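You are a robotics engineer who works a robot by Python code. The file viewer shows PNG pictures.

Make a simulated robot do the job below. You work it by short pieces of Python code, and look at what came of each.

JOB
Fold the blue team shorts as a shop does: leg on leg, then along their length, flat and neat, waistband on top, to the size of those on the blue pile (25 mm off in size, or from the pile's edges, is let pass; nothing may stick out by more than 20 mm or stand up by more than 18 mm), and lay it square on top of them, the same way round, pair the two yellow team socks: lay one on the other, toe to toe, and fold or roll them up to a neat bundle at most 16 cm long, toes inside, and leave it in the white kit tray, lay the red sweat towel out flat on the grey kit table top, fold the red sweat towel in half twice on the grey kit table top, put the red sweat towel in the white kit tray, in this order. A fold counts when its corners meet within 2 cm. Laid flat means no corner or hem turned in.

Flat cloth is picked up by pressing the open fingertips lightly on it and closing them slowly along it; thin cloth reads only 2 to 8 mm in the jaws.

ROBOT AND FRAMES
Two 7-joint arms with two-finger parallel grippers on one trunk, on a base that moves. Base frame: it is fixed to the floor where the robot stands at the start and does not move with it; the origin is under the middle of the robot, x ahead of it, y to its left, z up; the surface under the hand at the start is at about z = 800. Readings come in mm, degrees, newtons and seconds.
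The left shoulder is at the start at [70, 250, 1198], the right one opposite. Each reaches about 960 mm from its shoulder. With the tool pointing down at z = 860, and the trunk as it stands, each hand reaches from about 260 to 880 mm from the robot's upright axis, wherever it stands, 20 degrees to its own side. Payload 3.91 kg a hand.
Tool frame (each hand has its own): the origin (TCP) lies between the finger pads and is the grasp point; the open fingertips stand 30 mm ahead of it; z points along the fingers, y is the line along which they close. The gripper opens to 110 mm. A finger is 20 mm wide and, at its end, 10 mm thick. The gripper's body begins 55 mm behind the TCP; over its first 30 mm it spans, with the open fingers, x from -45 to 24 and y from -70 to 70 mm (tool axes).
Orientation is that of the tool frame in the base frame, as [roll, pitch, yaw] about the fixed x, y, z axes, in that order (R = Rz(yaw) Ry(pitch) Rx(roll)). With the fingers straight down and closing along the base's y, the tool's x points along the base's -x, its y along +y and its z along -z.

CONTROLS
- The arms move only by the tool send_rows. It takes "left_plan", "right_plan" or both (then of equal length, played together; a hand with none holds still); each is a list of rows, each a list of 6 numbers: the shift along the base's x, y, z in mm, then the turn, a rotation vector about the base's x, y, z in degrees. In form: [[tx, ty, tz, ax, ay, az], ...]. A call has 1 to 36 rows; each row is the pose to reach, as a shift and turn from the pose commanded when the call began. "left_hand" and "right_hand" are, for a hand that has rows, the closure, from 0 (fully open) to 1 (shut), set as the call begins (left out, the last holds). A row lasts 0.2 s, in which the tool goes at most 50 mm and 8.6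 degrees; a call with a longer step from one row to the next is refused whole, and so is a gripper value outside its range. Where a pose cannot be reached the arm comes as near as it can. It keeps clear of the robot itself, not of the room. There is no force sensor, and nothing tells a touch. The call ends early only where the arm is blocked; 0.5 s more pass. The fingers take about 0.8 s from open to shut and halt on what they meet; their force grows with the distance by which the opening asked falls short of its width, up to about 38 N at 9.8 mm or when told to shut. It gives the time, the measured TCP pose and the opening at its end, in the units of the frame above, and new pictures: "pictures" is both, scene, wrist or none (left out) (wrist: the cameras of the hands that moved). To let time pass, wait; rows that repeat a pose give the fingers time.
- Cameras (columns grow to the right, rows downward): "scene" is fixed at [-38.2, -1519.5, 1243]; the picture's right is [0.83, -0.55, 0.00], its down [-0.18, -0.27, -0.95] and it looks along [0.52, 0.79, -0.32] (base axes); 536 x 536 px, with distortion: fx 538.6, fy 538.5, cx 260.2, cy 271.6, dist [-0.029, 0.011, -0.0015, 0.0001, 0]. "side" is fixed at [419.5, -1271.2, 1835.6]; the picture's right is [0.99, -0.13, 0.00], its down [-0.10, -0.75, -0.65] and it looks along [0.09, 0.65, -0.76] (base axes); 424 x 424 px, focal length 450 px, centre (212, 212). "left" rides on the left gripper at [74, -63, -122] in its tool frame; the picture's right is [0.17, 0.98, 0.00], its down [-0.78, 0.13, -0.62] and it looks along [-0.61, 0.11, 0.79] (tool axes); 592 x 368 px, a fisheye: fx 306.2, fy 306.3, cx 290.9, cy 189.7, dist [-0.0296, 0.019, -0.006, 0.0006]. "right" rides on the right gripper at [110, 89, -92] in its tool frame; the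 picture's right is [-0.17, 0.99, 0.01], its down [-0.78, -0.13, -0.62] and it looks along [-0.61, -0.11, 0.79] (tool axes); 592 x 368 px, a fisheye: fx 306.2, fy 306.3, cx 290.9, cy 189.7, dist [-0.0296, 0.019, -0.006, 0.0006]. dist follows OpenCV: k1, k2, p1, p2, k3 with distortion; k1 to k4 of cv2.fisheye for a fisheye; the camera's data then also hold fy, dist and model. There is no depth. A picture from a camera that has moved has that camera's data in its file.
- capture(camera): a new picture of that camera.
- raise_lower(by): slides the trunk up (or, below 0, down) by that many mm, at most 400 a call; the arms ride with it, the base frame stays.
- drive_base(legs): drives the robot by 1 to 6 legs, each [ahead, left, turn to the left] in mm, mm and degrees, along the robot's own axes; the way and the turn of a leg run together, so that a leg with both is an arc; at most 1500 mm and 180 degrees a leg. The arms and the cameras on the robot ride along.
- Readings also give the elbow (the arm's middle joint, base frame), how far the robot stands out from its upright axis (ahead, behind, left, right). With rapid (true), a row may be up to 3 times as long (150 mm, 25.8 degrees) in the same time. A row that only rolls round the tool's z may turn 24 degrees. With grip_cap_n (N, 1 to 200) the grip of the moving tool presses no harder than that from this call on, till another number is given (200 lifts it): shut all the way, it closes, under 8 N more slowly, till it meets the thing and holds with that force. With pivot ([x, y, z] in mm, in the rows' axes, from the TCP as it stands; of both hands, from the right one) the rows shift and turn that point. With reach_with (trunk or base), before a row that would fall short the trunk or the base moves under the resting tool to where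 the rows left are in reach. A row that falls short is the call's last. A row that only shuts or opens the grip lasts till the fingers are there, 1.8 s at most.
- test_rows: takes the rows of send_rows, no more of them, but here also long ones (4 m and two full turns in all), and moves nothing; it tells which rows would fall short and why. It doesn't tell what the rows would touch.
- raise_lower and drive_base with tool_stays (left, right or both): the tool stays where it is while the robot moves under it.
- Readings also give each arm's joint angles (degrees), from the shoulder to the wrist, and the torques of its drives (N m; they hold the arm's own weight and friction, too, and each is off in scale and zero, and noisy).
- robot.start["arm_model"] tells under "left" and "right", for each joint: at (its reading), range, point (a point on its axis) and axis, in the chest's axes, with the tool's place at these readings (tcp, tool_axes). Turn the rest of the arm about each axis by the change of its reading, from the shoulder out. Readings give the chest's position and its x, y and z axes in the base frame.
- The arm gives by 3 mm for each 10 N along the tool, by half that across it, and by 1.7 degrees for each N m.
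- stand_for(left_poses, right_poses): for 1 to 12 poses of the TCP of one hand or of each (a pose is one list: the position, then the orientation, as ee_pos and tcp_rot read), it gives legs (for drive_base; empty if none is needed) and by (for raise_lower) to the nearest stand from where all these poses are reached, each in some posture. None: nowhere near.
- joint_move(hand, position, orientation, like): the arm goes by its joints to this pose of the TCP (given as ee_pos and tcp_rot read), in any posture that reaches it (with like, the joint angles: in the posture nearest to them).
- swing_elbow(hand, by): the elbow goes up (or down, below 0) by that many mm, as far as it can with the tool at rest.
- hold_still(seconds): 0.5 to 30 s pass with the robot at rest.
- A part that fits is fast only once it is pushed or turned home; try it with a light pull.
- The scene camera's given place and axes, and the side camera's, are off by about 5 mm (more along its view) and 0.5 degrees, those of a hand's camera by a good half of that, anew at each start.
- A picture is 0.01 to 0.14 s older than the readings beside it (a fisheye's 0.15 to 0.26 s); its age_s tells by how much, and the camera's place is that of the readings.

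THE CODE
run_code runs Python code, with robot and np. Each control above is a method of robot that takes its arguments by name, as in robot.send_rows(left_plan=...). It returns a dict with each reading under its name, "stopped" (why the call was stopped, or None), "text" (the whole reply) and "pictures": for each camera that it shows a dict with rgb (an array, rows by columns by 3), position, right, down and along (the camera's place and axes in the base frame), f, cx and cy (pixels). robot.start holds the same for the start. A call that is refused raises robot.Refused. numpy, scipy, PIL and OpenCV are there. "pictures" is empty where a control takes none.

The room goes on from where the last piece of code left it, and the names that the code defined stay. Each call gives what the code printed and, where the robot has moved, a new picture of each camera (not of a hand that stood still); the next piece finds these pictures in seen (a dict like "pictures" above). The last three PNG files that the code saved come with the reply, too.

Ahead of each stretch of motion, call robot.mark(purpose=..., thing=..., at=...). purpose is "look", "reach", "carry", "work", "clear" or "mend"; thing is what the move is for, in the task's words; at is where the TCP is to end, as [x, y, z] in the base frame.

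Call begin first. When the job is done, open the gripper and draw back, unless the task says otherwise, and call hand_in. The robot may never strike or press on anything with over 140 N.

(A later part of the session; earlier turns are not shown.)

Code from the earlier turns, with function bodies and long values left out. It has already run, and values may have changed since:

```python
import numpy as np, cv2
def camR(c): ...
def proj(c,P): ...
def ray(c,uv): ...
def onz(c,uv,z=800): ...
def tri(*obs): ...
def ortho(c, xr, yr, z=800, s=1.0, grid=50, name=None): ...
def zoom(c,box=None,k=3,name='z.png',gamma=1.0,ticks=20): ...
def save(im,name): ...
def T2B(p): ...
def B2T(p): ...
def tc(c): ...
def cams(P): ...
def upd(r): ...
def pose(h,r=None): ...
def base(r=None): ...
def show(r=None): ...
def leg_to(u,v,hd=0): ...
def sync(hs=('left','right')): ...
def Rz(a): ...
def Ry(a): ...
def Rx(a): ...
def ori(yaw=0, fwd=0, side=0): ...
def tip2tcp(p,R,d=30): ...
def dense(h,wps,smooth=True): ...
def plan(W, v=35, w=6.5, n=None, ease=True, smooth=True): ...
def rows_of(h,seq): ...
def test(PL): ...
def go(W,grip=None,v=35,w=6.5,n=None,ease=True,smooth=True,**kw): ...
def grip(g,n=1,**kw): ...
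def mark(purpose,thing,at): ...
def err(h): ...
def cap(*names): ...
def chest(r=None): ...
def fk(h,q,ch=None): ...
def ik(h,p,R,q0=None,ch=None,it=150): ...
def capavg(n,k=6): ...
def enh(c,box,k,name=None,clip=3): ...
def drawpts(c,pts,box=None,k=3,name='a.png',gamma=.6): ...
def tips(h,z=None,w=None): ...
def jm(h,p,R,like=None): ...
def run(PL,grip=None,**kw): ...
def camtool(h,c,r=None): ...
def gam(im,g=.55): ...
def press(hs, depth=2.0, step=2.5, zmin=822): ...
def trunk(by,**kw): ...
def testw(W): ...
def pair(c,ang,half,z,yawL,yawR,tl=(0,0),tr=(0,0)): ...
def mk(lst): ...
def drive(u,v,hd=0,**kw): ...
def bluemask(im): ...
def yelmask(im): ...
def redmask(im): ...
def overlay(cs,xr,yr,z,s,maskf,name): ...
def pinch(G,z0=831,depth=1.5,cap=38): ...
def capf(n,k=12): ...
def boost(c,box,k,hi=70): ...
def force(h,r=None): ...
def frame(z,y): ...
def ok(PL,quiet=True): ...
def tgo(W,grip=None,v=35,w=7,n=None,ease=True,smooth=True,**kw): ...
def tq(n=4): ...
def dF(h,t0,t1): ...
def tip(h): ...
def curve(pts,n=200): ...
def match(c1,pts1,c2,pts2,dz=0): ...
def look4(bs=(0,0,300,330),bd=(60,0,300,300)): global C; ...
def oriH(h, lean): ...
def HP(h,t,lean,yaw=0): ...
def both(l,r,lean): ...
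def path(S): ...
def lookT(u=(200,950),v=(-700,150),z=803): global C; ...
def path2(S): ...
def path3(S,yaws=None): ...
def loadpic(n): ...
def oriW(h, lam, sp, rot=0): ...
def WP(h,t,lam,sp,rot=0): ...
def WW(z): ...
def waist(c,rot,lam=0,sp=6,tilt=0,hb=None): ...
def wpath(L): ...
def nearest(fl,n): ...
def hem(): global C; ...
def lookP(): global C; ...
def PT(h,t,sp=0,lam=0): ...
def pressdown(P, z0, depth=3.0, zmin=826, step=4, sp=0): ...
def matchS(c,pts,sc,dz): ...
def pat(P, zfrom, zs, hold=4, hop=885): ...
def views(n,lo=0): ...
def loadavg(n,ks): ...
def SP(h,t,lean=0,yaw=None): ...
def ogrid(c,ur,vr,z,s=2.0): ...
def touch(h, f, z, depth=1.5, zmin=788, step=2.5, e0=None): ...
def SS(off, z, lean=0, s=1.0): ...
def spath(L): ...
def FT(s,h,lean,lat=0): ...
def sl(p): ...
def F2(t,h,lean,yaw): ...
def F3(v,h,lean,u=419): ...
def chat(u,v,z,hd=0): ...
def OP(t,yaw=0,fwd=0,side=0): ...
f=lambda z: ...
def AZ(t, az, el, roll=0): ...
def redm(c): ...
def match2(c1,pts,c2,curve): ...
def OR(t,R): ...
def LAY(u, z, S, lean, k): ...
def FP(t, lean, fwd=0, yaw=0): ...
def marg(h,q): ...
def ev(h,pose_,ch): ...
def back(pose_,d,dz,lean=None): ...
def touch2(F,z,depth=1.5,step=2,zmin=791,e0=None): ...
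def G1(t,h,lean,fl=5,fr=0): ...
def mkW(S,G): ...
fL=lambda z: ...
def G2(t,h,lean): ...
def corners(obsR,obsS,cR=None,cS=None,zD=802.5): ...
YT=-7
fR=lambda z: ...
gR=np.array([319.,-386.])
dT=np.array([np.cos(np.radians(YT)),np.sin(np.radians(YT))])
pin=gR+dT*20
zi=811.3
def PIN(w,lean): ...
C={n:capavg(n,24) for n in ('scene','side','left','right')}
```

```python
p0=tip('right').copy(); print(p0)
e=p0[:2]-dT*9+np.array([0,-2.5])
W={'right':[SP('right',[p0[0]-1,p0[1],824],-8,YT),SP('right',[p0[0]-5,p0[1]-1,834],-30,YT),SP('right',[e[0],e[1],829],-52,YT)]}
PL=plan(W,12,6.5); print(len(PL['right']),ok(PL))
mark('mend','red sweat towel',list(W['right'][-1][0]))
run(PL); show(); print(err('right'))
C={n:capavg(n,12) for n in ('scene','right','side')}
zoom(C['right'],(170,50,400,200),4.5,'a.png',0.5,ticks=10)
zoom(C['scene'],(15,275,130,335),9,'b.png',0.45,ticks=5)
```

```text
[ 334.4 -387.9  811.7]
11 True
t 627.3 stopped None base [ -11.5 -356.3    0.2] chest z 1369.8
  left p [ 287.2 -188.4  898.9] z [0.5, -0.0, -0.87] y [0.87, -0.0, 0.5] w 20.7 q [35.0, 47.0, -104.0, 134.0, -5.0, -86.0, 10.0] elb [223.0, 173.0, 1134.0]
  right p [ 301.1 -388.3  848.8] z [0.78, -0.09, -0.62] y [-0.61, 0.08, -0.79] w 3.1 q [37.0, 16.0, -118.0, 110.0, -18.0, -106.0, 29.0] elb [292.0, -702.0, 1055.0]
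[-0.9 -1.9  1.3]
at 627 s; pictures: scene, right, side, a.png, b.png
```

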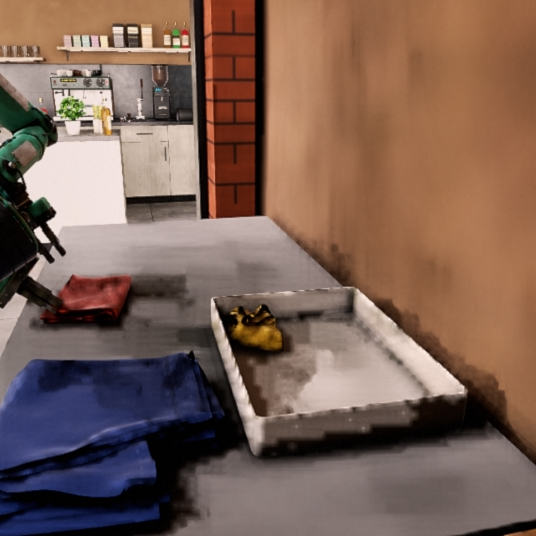

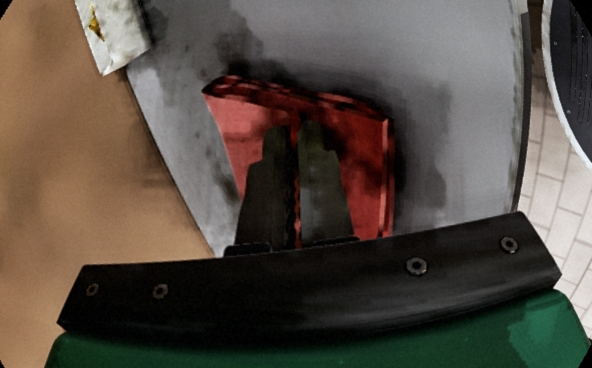

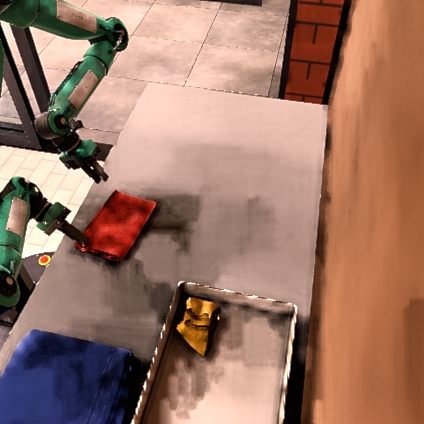

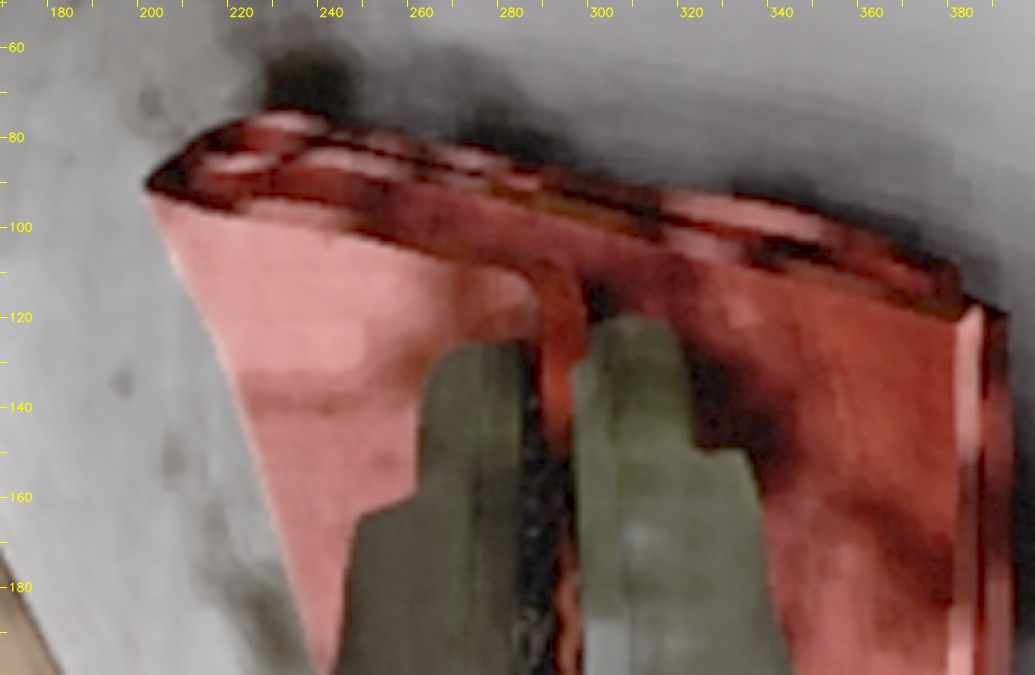

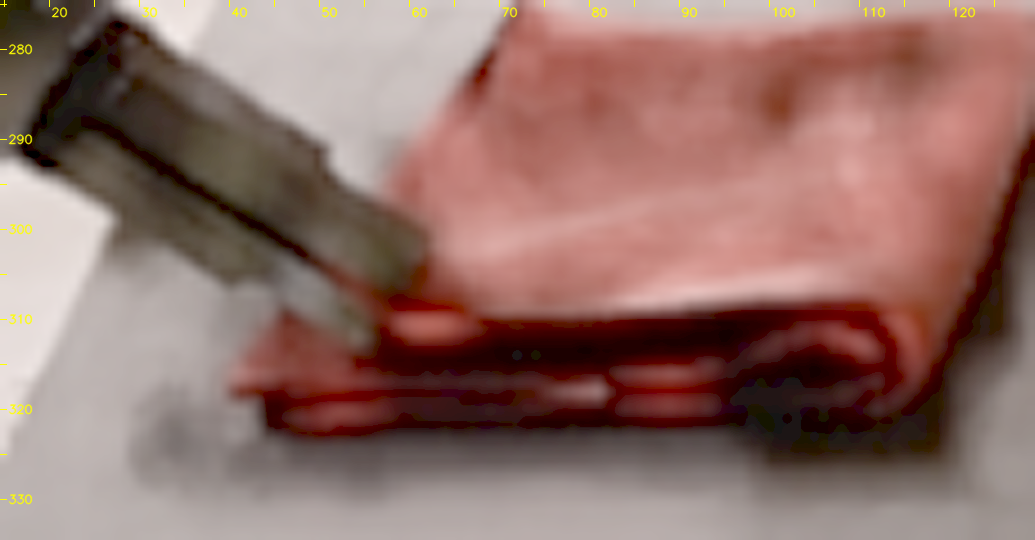

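```python
e2=e-dT*8+np.array([0,-1.0])
tgo({'right':[SP('right',[e2[0],e2[1],829],-52,YT)]},v=5); print(err('right'),tip('right'))
C={n:capavg(n,12) for n in ('scene','right','side')}
zoom(C['right'],(170,50,400,200),4.5,'a.png',0.5,ticks=10)
zoom(C['scene'],(15,275,130,335),9,'b.png',0.45,ticks=5)
```

```text
[-0.1 -2.1  0.8] [ 317.5 -389.3  829. ]
at 628 s; pictures: scene, right, side, a.png, b.png
```

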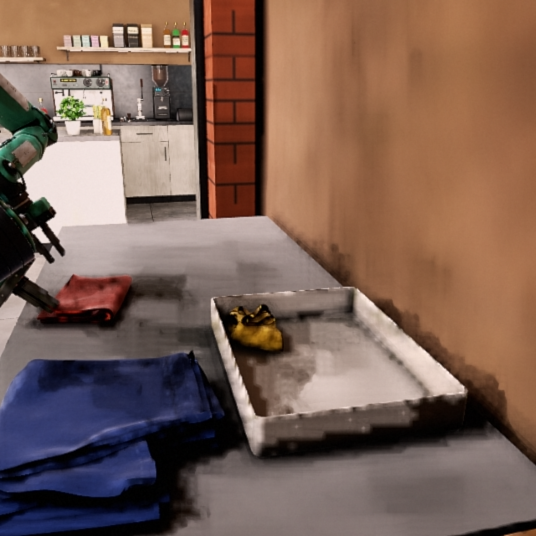

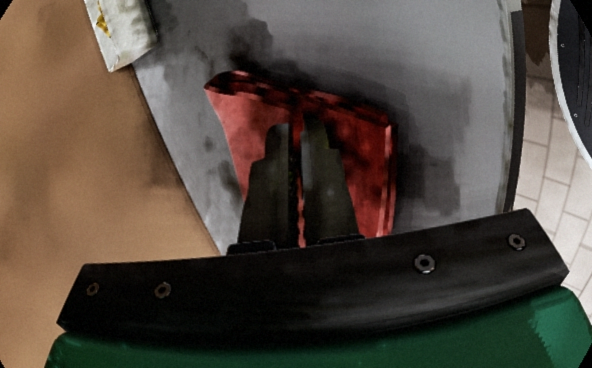

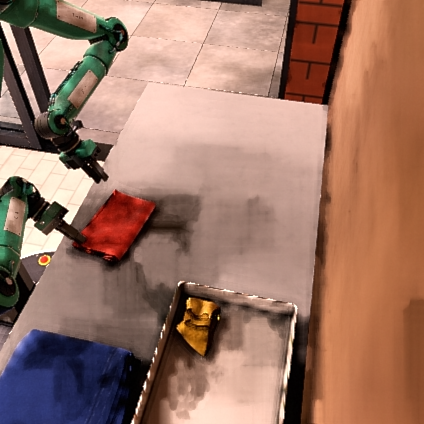

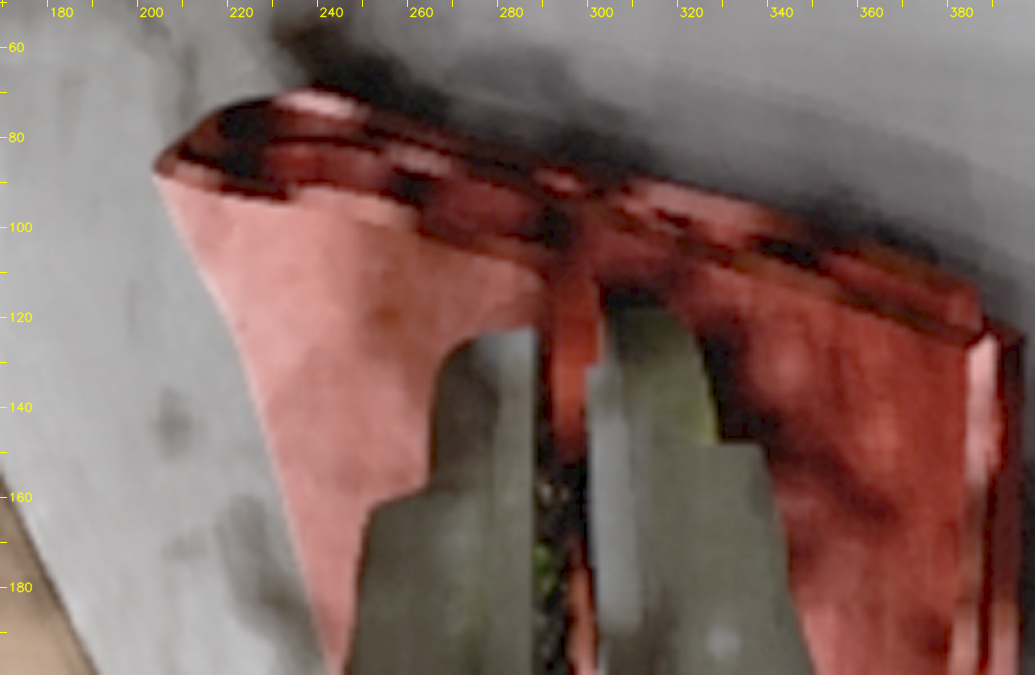

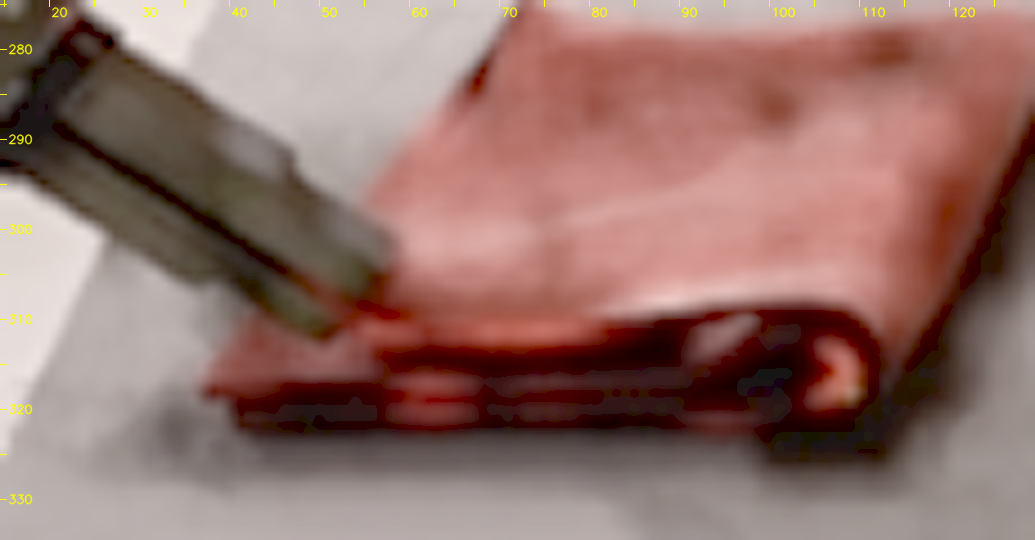

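```python
mark('clear','red sweat towel',[262,-385,890])
grip({'right':13},2)
e3=e2-dT*22; e4=e2-dT*30
tgo({'right':[SP('right',[e3[0],e3[1],835],-50,YT),SP('right',[e4[0],e4[1],868],-30,YT)]},v=14,w=7); show()
C={n:capavg(n,20) for n in ('scene','right','side','left')}
zoom(C['right'],(270,60,370,150),10,'a.png',0.5,ticks=5)
zoom(C['scene'],(28,290,128,332),10,'b.png',0.45,ticks=5)
save(np.vstack([gam(C['left']['rgb'],0.5),gam(C['right']['rgb'],0.5)]),'c.png')
```

```text
t 630.8 stopped None base [ -11.6 -356.4    0.2] chest z 1371.2
  left p [ 287.2 -188.7  898.8] z [0.5, -0.0, -0.87] y [0.87, -0.0, 0.5] w 20.7 q [35.0, 47.0, -104.0, 133.0, -5.0, -86.0, 10.0] elb [223.0, 173.0, 1135.0]
  right p [ 272.4 -385.4  895.4] z [0.49, -0.06, -0.87] y [-0.86, 0.11, -0.5] w 13.3 q [38.0, 20.0, -107.0, 123.0, 3.0, -105.0, 22.0] elb [291.0, -727.0, 1065.0]
at 631 s; pictures: scene, right, side, a.png, b.png, c.png
```

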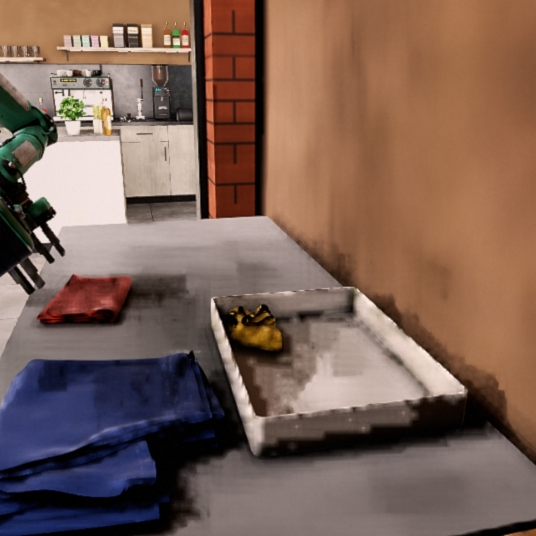

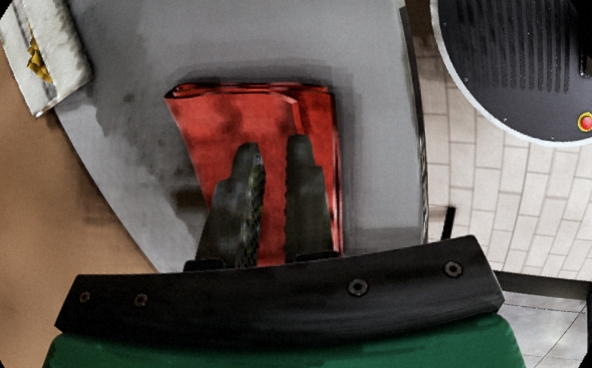

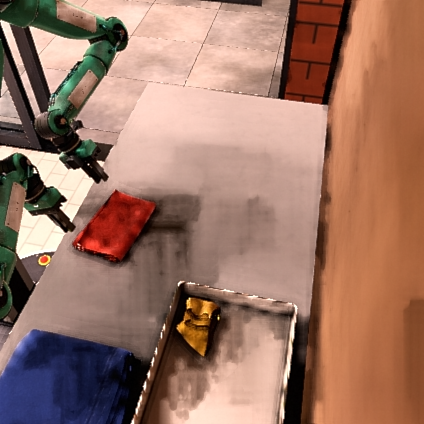

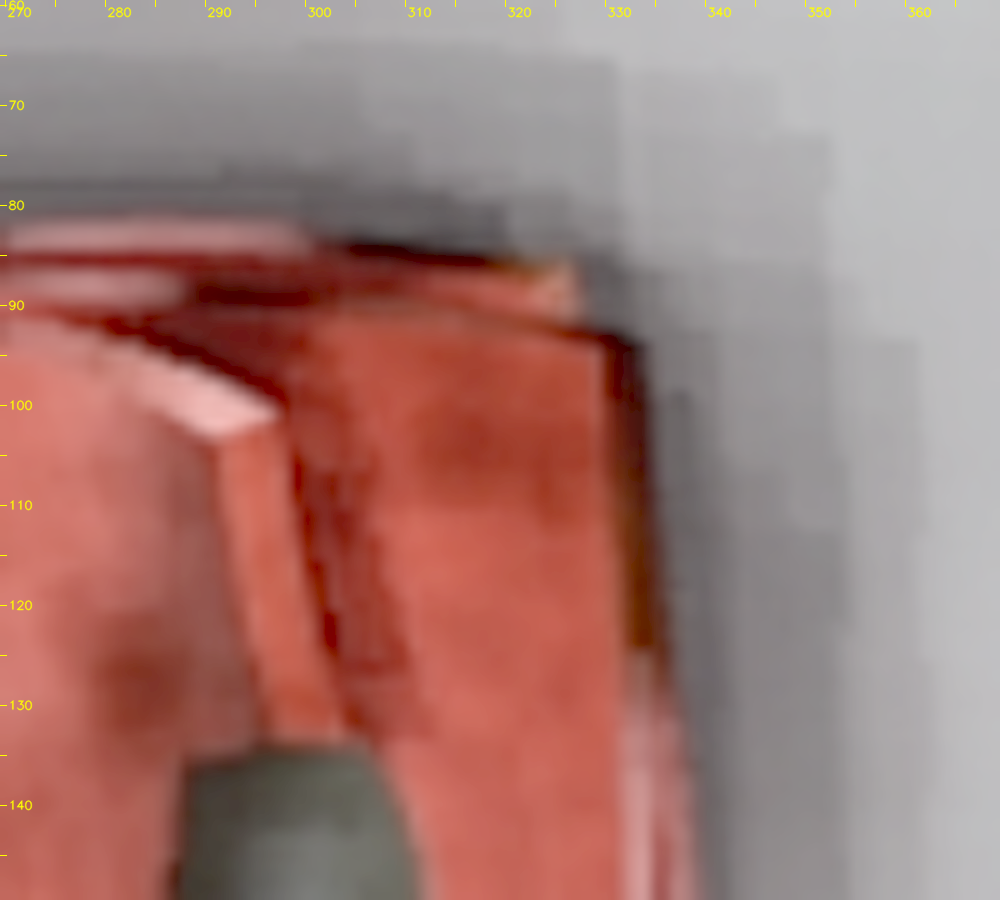

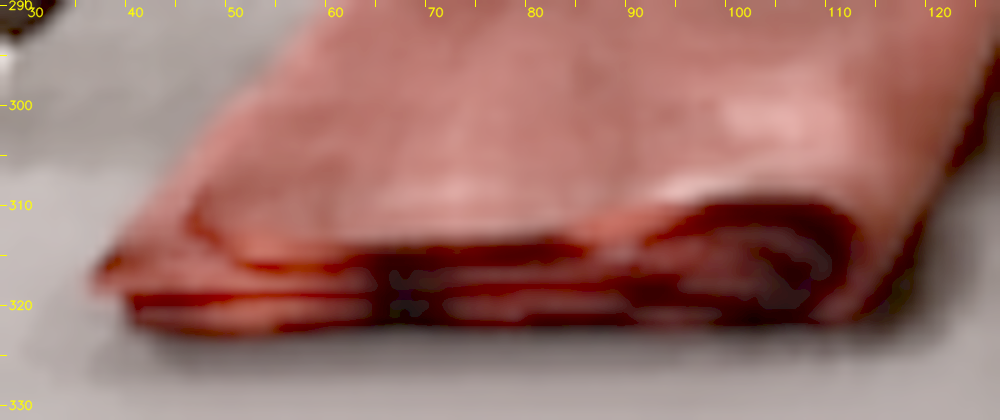

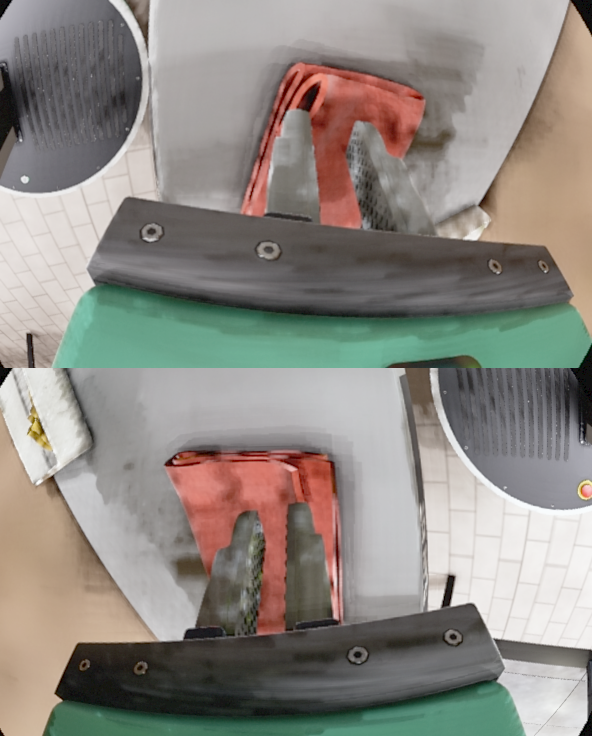

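```python
P=corners({'D':(326.5,87),'B':(331.5,93.5),'C':(294.5,102)},{'D':(40.3,321.5),'B':(37,318),'C':(47,311.3)})
sdx=ortho(C['side'],(250,480),(-440,-140),z=815,s=3.3,grid=20); save(gam(sdx,0.55),'a.png')
save(gam(ortho(C['left'],(250,480),(-440,-140),z=815,s=3.3,grid=20),0.5),'b.png')
save(gam(ortho(C['right'],(250,480),(-440,-140),z=815,s=3.3,grid=20),0.5),'c.png')
```

```text
scene offset px [-2.1  5. ]
D [ 285.7 -400.7  802.5] [0.0, 0.0]
B [ 280.  -398.2  809.4] [0.2, 0.2]
C [ 300.2 -398.9  821.9] [0.4, 0.4]
D B horiz 6.2 3d 9.3
D C horiz 14.6 3d 24.3
B C horiz 20.2 3d 23.8
at 631 s; pictures: a.png, b.png, c.png
```

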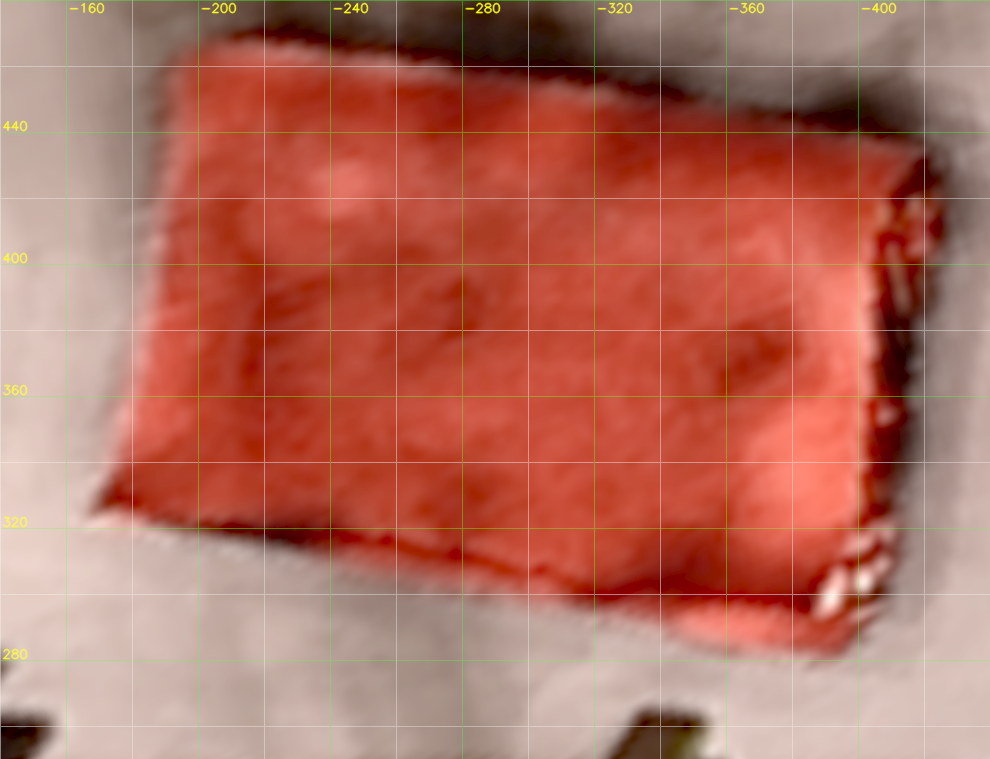

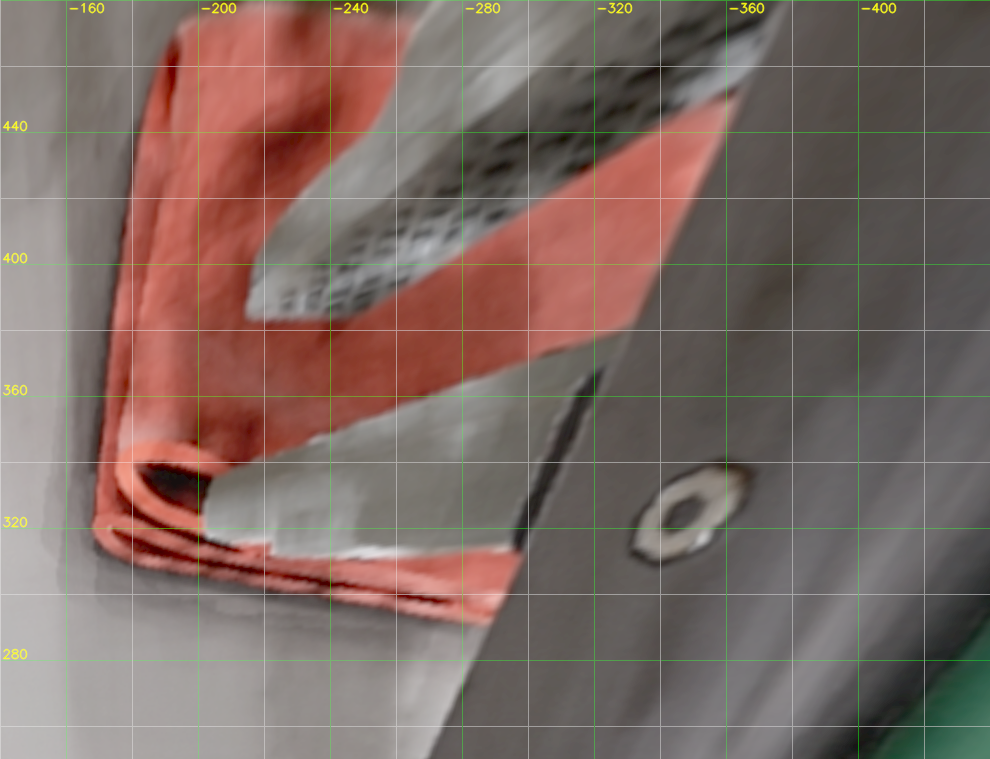

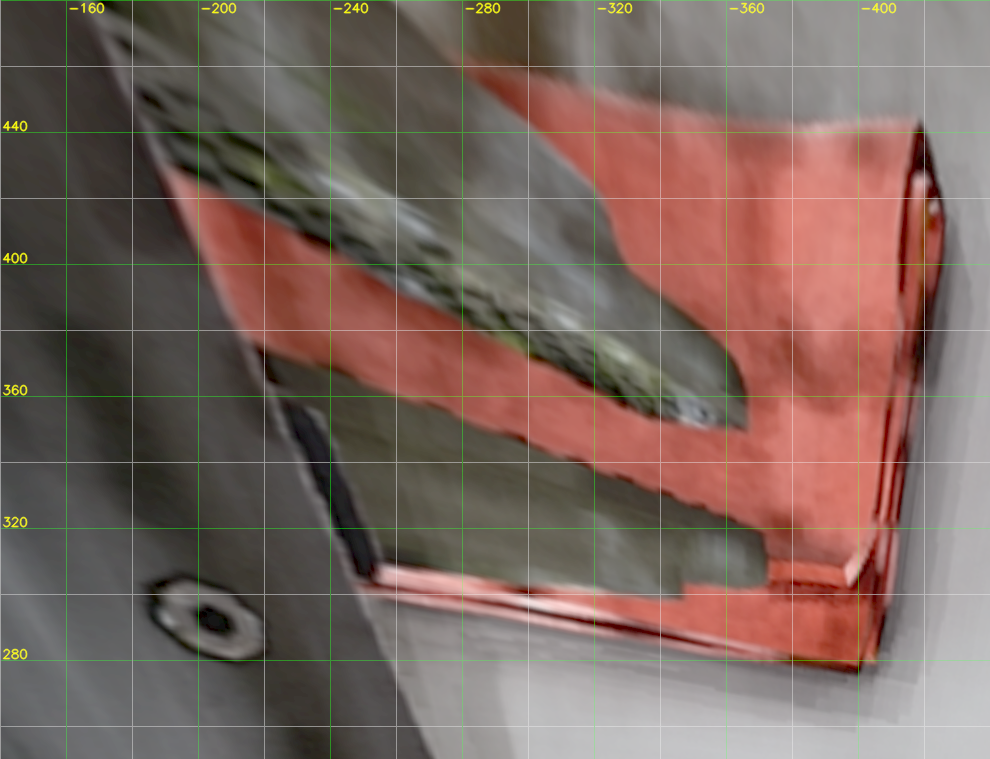

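```python
YT=-9; dT=np.array([np.cos(np.radians(YT)),np.sin(np.radians(YT))])
pR=np.array([305.5,-390.]); pL=np.array([330.,-192.])
def PR(d,z,lean=-10): c=pR+dT*d; return SP('right',[c[0],c[1],z],lean,YT)
def PLf(d,z,lean=-6): c=pL+dT*d; return SP('left',[c[0],c[1],z],lean,YT)
mark('mend','red sweat towel',[300,-390,842])
W={'left':[PLf(6,856,-10),PLf(3,836),PLf(0,820)],'right':[PR(12,850,-14),PR(9,828),PR(1,816)]}
tgo(W,grip={'left':0,'right':0},v=16,w=7); e0={h:err(h)[2] for h in ('left','right')}; print(e0)
zz=touch2({'left':lambda z:PLf(0,z),'right':lambda z:PR(0,z)},{'left':810,'right':809},3.5,step=2,zmin=803,e0={'left':0.4,'right':0.4})
C={n:capavg(n,8) for n in ('scene','right')}
zoom(C['right'],(200,70,360,200),6,'a.png',0.5,ticks=10)
zoom(C['scene'],(28,290,128,332),10,'b.png',0.45,ticks=5); show()
```

```text
{'left': np.float64(0.5643431389518128), 'right': np.float64(1.055767409633745)}
{'left': 804, 'right': 805} {'left': np.float64(4.3), 'right': np.float64(3.9)}
t 634.8 stopped None base [ -11.6 -356.4    0.2] chest z 1371.0
  left p [ 326.9 -193.3  838.5] z [0.11, -0.02, -0.99] y [0.98, -0.15, 0.11] w 0.0 q [43.0, 44.0, -100.0, 119.0, 32.0, -72.0, -11.0] elb [266.0, 157.0, 1150.0]
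  right p [ 300.1 -391.1  838.8] z [0.17, -0.03, -0.98] y [-0.97, 0.15, -0.17] w 0.0 q [37.0, 24.0, -97.0, 113.0, 24.0, -88.0, 14.0] elb [286.0, -753.0, 1072.0]
at 635 s; pictures: scene, right, left, side, a.png, b.png
```

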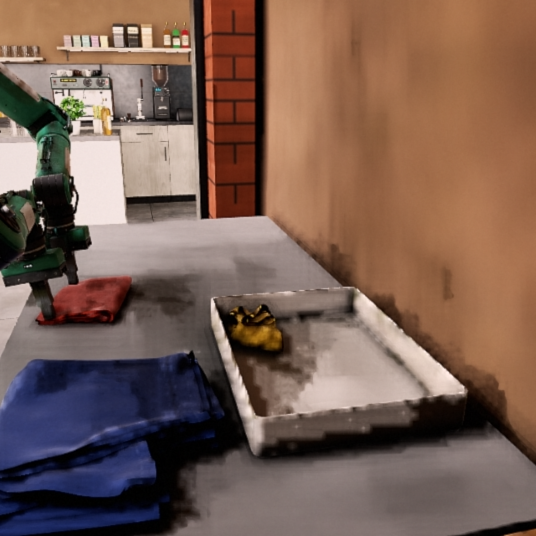

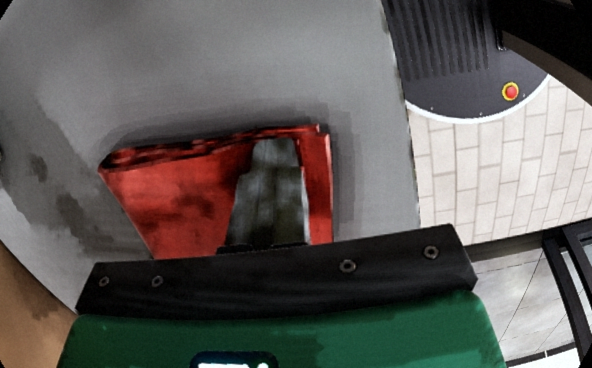

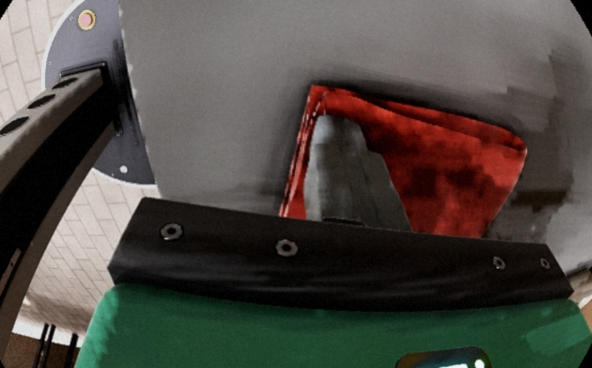

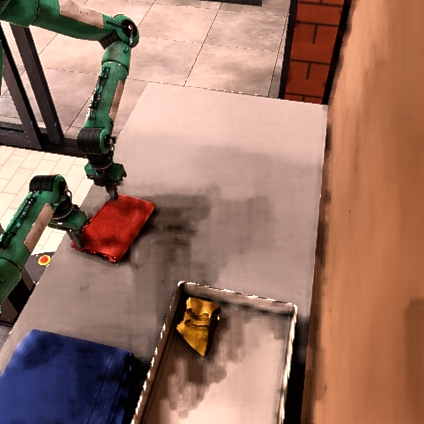

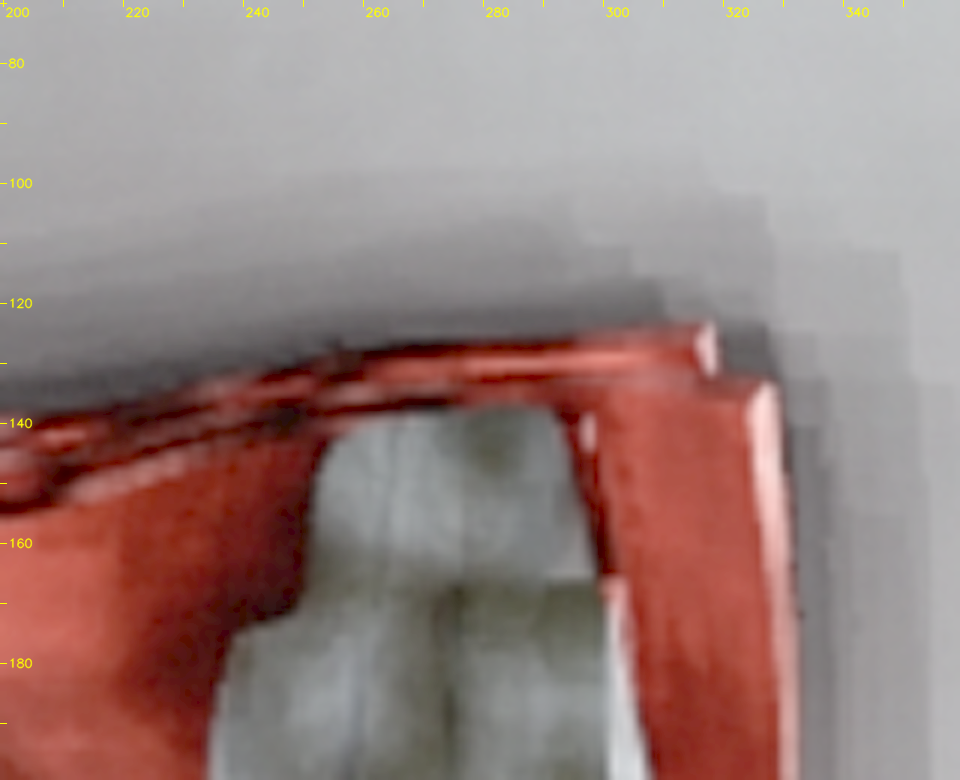

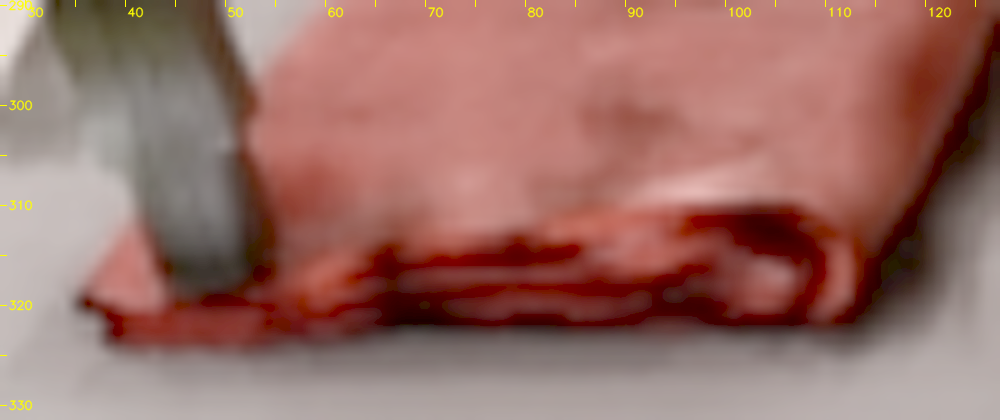

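```python
mark('clear','red sweat towel',[300,-390,880])
tgo({'left':[PLf(-2,852,-6)],'right':[PR(-4,852,-8)]},v=18,w=7)
C={n:capavg(n,20) for n in ('scene','right','left','side')}
zoom(C['right'],(240,60,330,140),11,'a.png',0.5,ticks=5)
zoom(C['scene'],(28,290,128,332),10,'b.png',0.45,ticks=5)
save(np.vstack([gam(C['left']['rgb'],0.5),gam(C['right']['rgb'],0.5)]),'c.png'); show()
```

```text
t 636.2 stopped None base [ -11.6 -356.4    0.2] chest z 1370.1
  left p [ 325.1 -193.   883.1] z [0.1, -0.02, -0.99] y [0.98, -0.15, 0.11] w 0.0 q [47.0, 46.0, -99.0, 125.0, 35.0, -76.0, -10.0] elb [272.0, 167.0, 1168.0]
  right p [ 296.7 -390.3  882.8] z [0.14, -0.02, -0.99] y [-0.98, 0.16, -0.14] w 0.0 q [39.0, 25.0, -94.0, 120.0, 29.0, -93.0, 15.0] elb [295.0, -757.0, 1080.0]
at 636 s; pictures: scene, right, left, side, a.png, b.png, c.png
```

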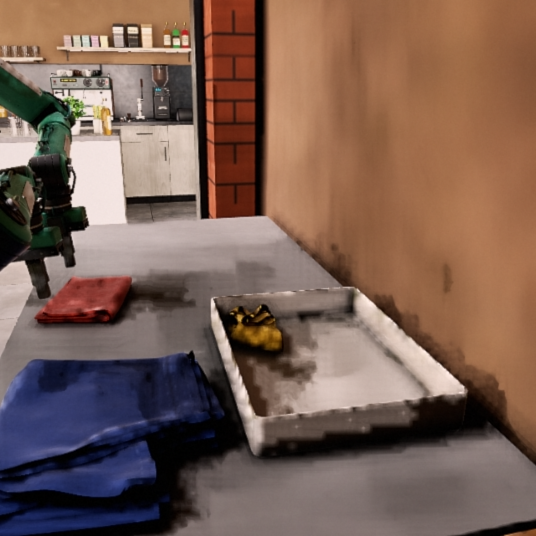

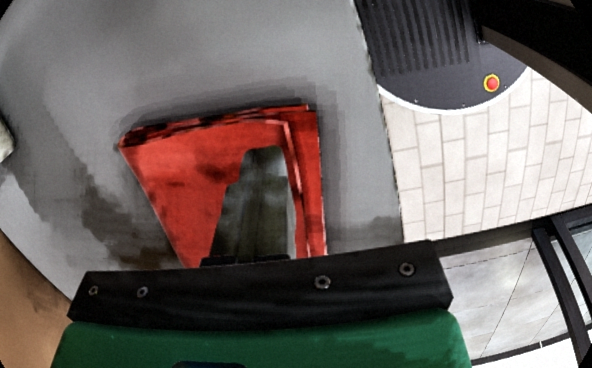

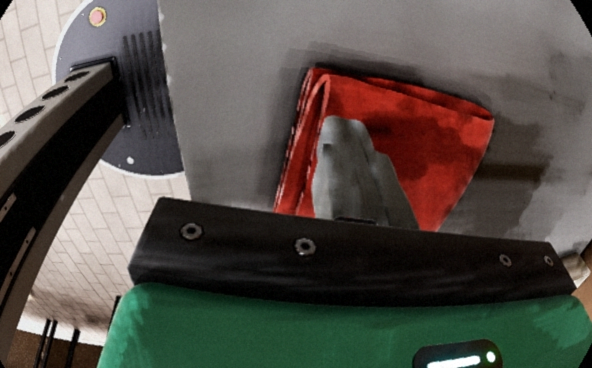

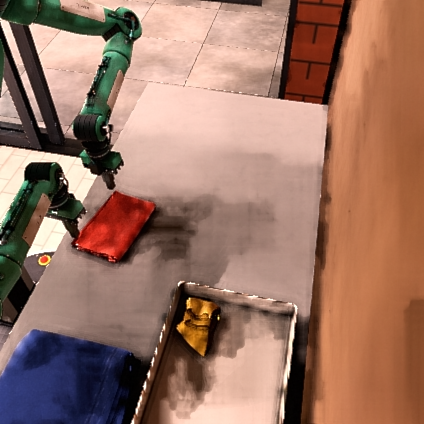

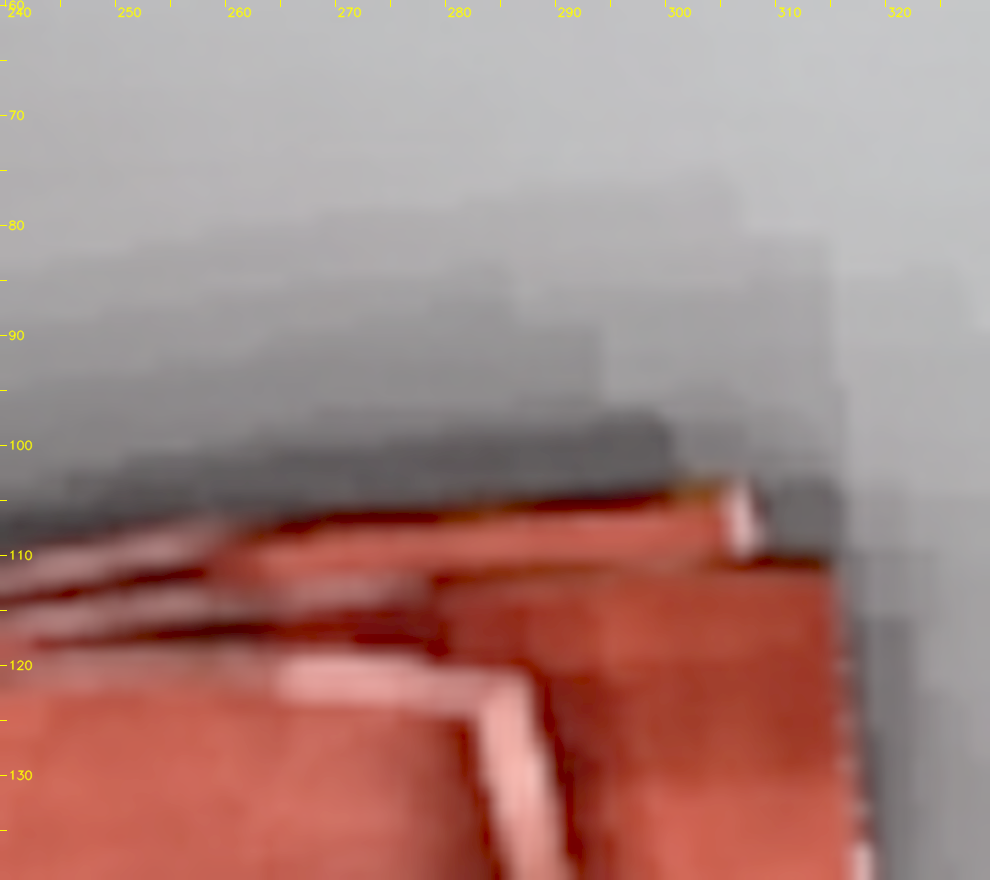

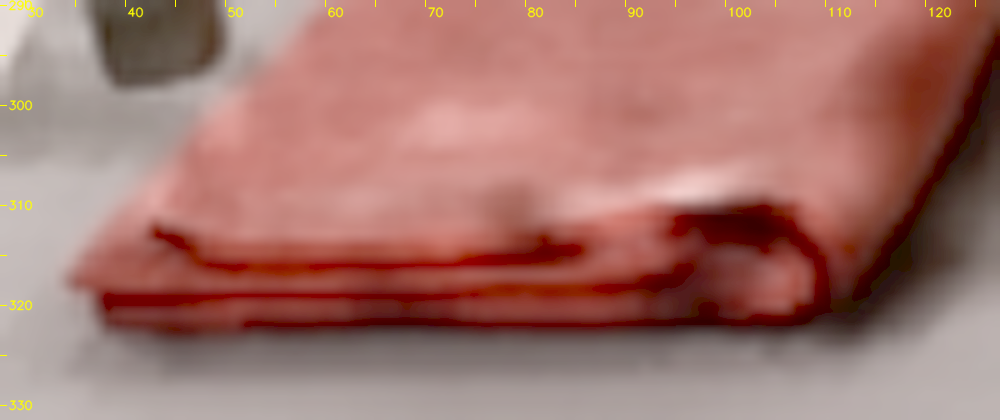

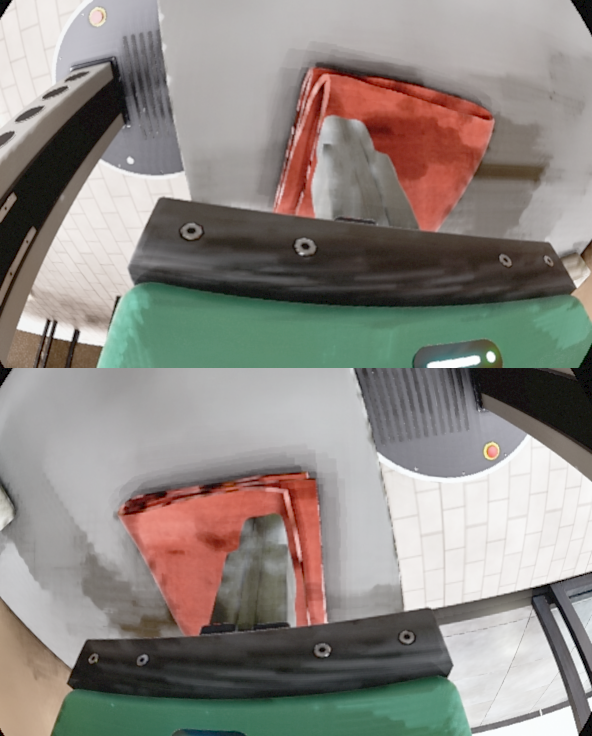

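```python
import inspect
for n in ['scene','side','left','right']: C[n]=capavg(n,8)
P=corners({'D':(307,105),'B':(315.5,111.5),'C':(285.5,122.5)},{'D':(37.5,321.7),'B':(34.3,318),'C':(43,312.7)})
zoom(C['right'],(240,70,380,170),7,'a.png',0.7,10)
zoom(C['scene'],(10,285,110,345),10,'b.png',0.7,10)
zoom(C['side'],None,2,'c.png',0.9,50)
show()
```

```text
scene offset px [-2.   4.8]
D [ 280.4 -399.3  802.5] [0.0, 0.0]
B [ 275.  -396.4  809.7] [0.0, 0.0]
C [ 292.9 -398.5  820.2] [0.0, 0.0]
D B horiz 6.1 3d 9.5
D C horiz 12.5 3d 21.7
B C horiz 18.0 3d 20.9
t 636.2 stopped None base [ -11.6 -356.4    0.2] chest z 1370.1
  left p [ 325.1 -193.   883.1] z [0.1, -0.02, -0.99] y [0.98, -0.15, 0.11] w 0.0 q [47.0, 46.0, -99.0, 125.0, 35.0, -76.0, -10.0] elb [272.0, 167.0, 1168.0]
  right p [ 296.7 -390.3  882.8] z [0.14, -0.02, -0.99] y [-0.98, 0.16, -0.14] w 0.0 q [39.0, 25.0, -94.0, 120.0, 29.0, -93.0, 15.0] elb [295.0, -757.0, 1080.0]
at 636 s; pictures: a.png, b.png, c.png
```

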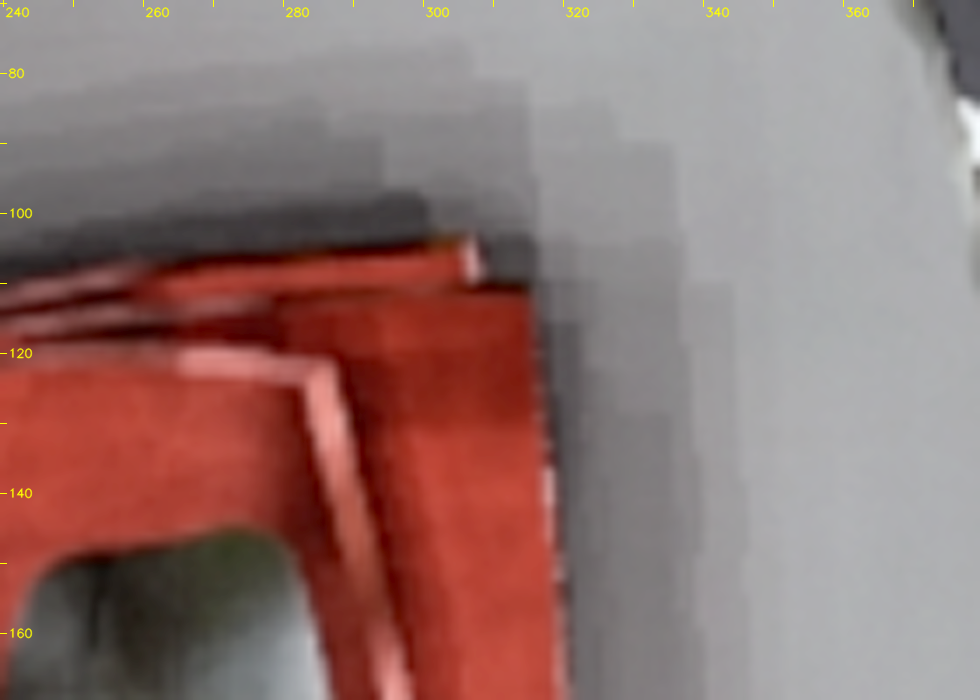

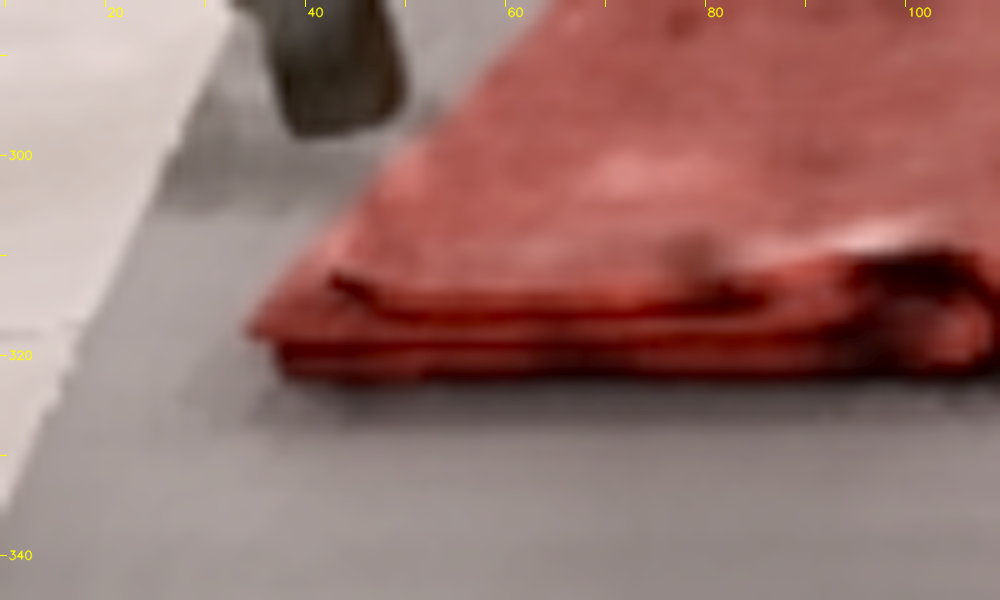

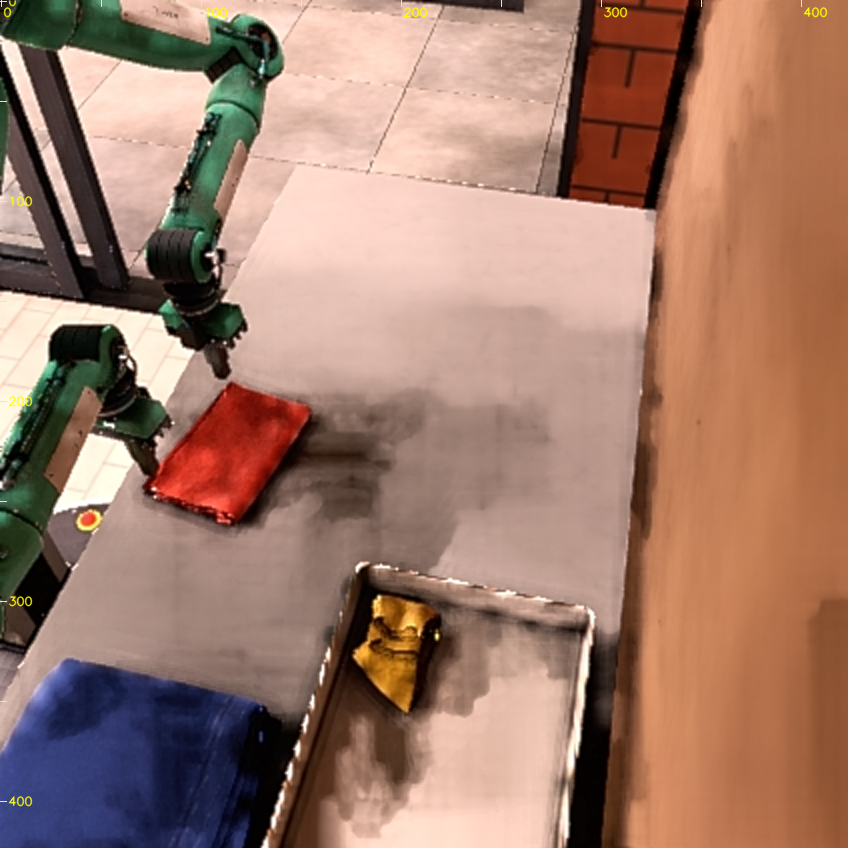

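```python
zoom(C['left'],None,2,'a.png',0.7,50)
zoom(C['right'],None,2,'b.png',0.7,50)
ortho(C['side'],(220,680),(-520,-100),812,2.0,50,'c.png')
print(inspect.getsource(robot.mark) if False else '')
print(pR,pL,dT,YT)
```

```text
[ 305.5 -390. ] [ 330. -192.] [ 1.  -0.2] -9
at 636 s; pictures: a.png, b.png, c.png
```

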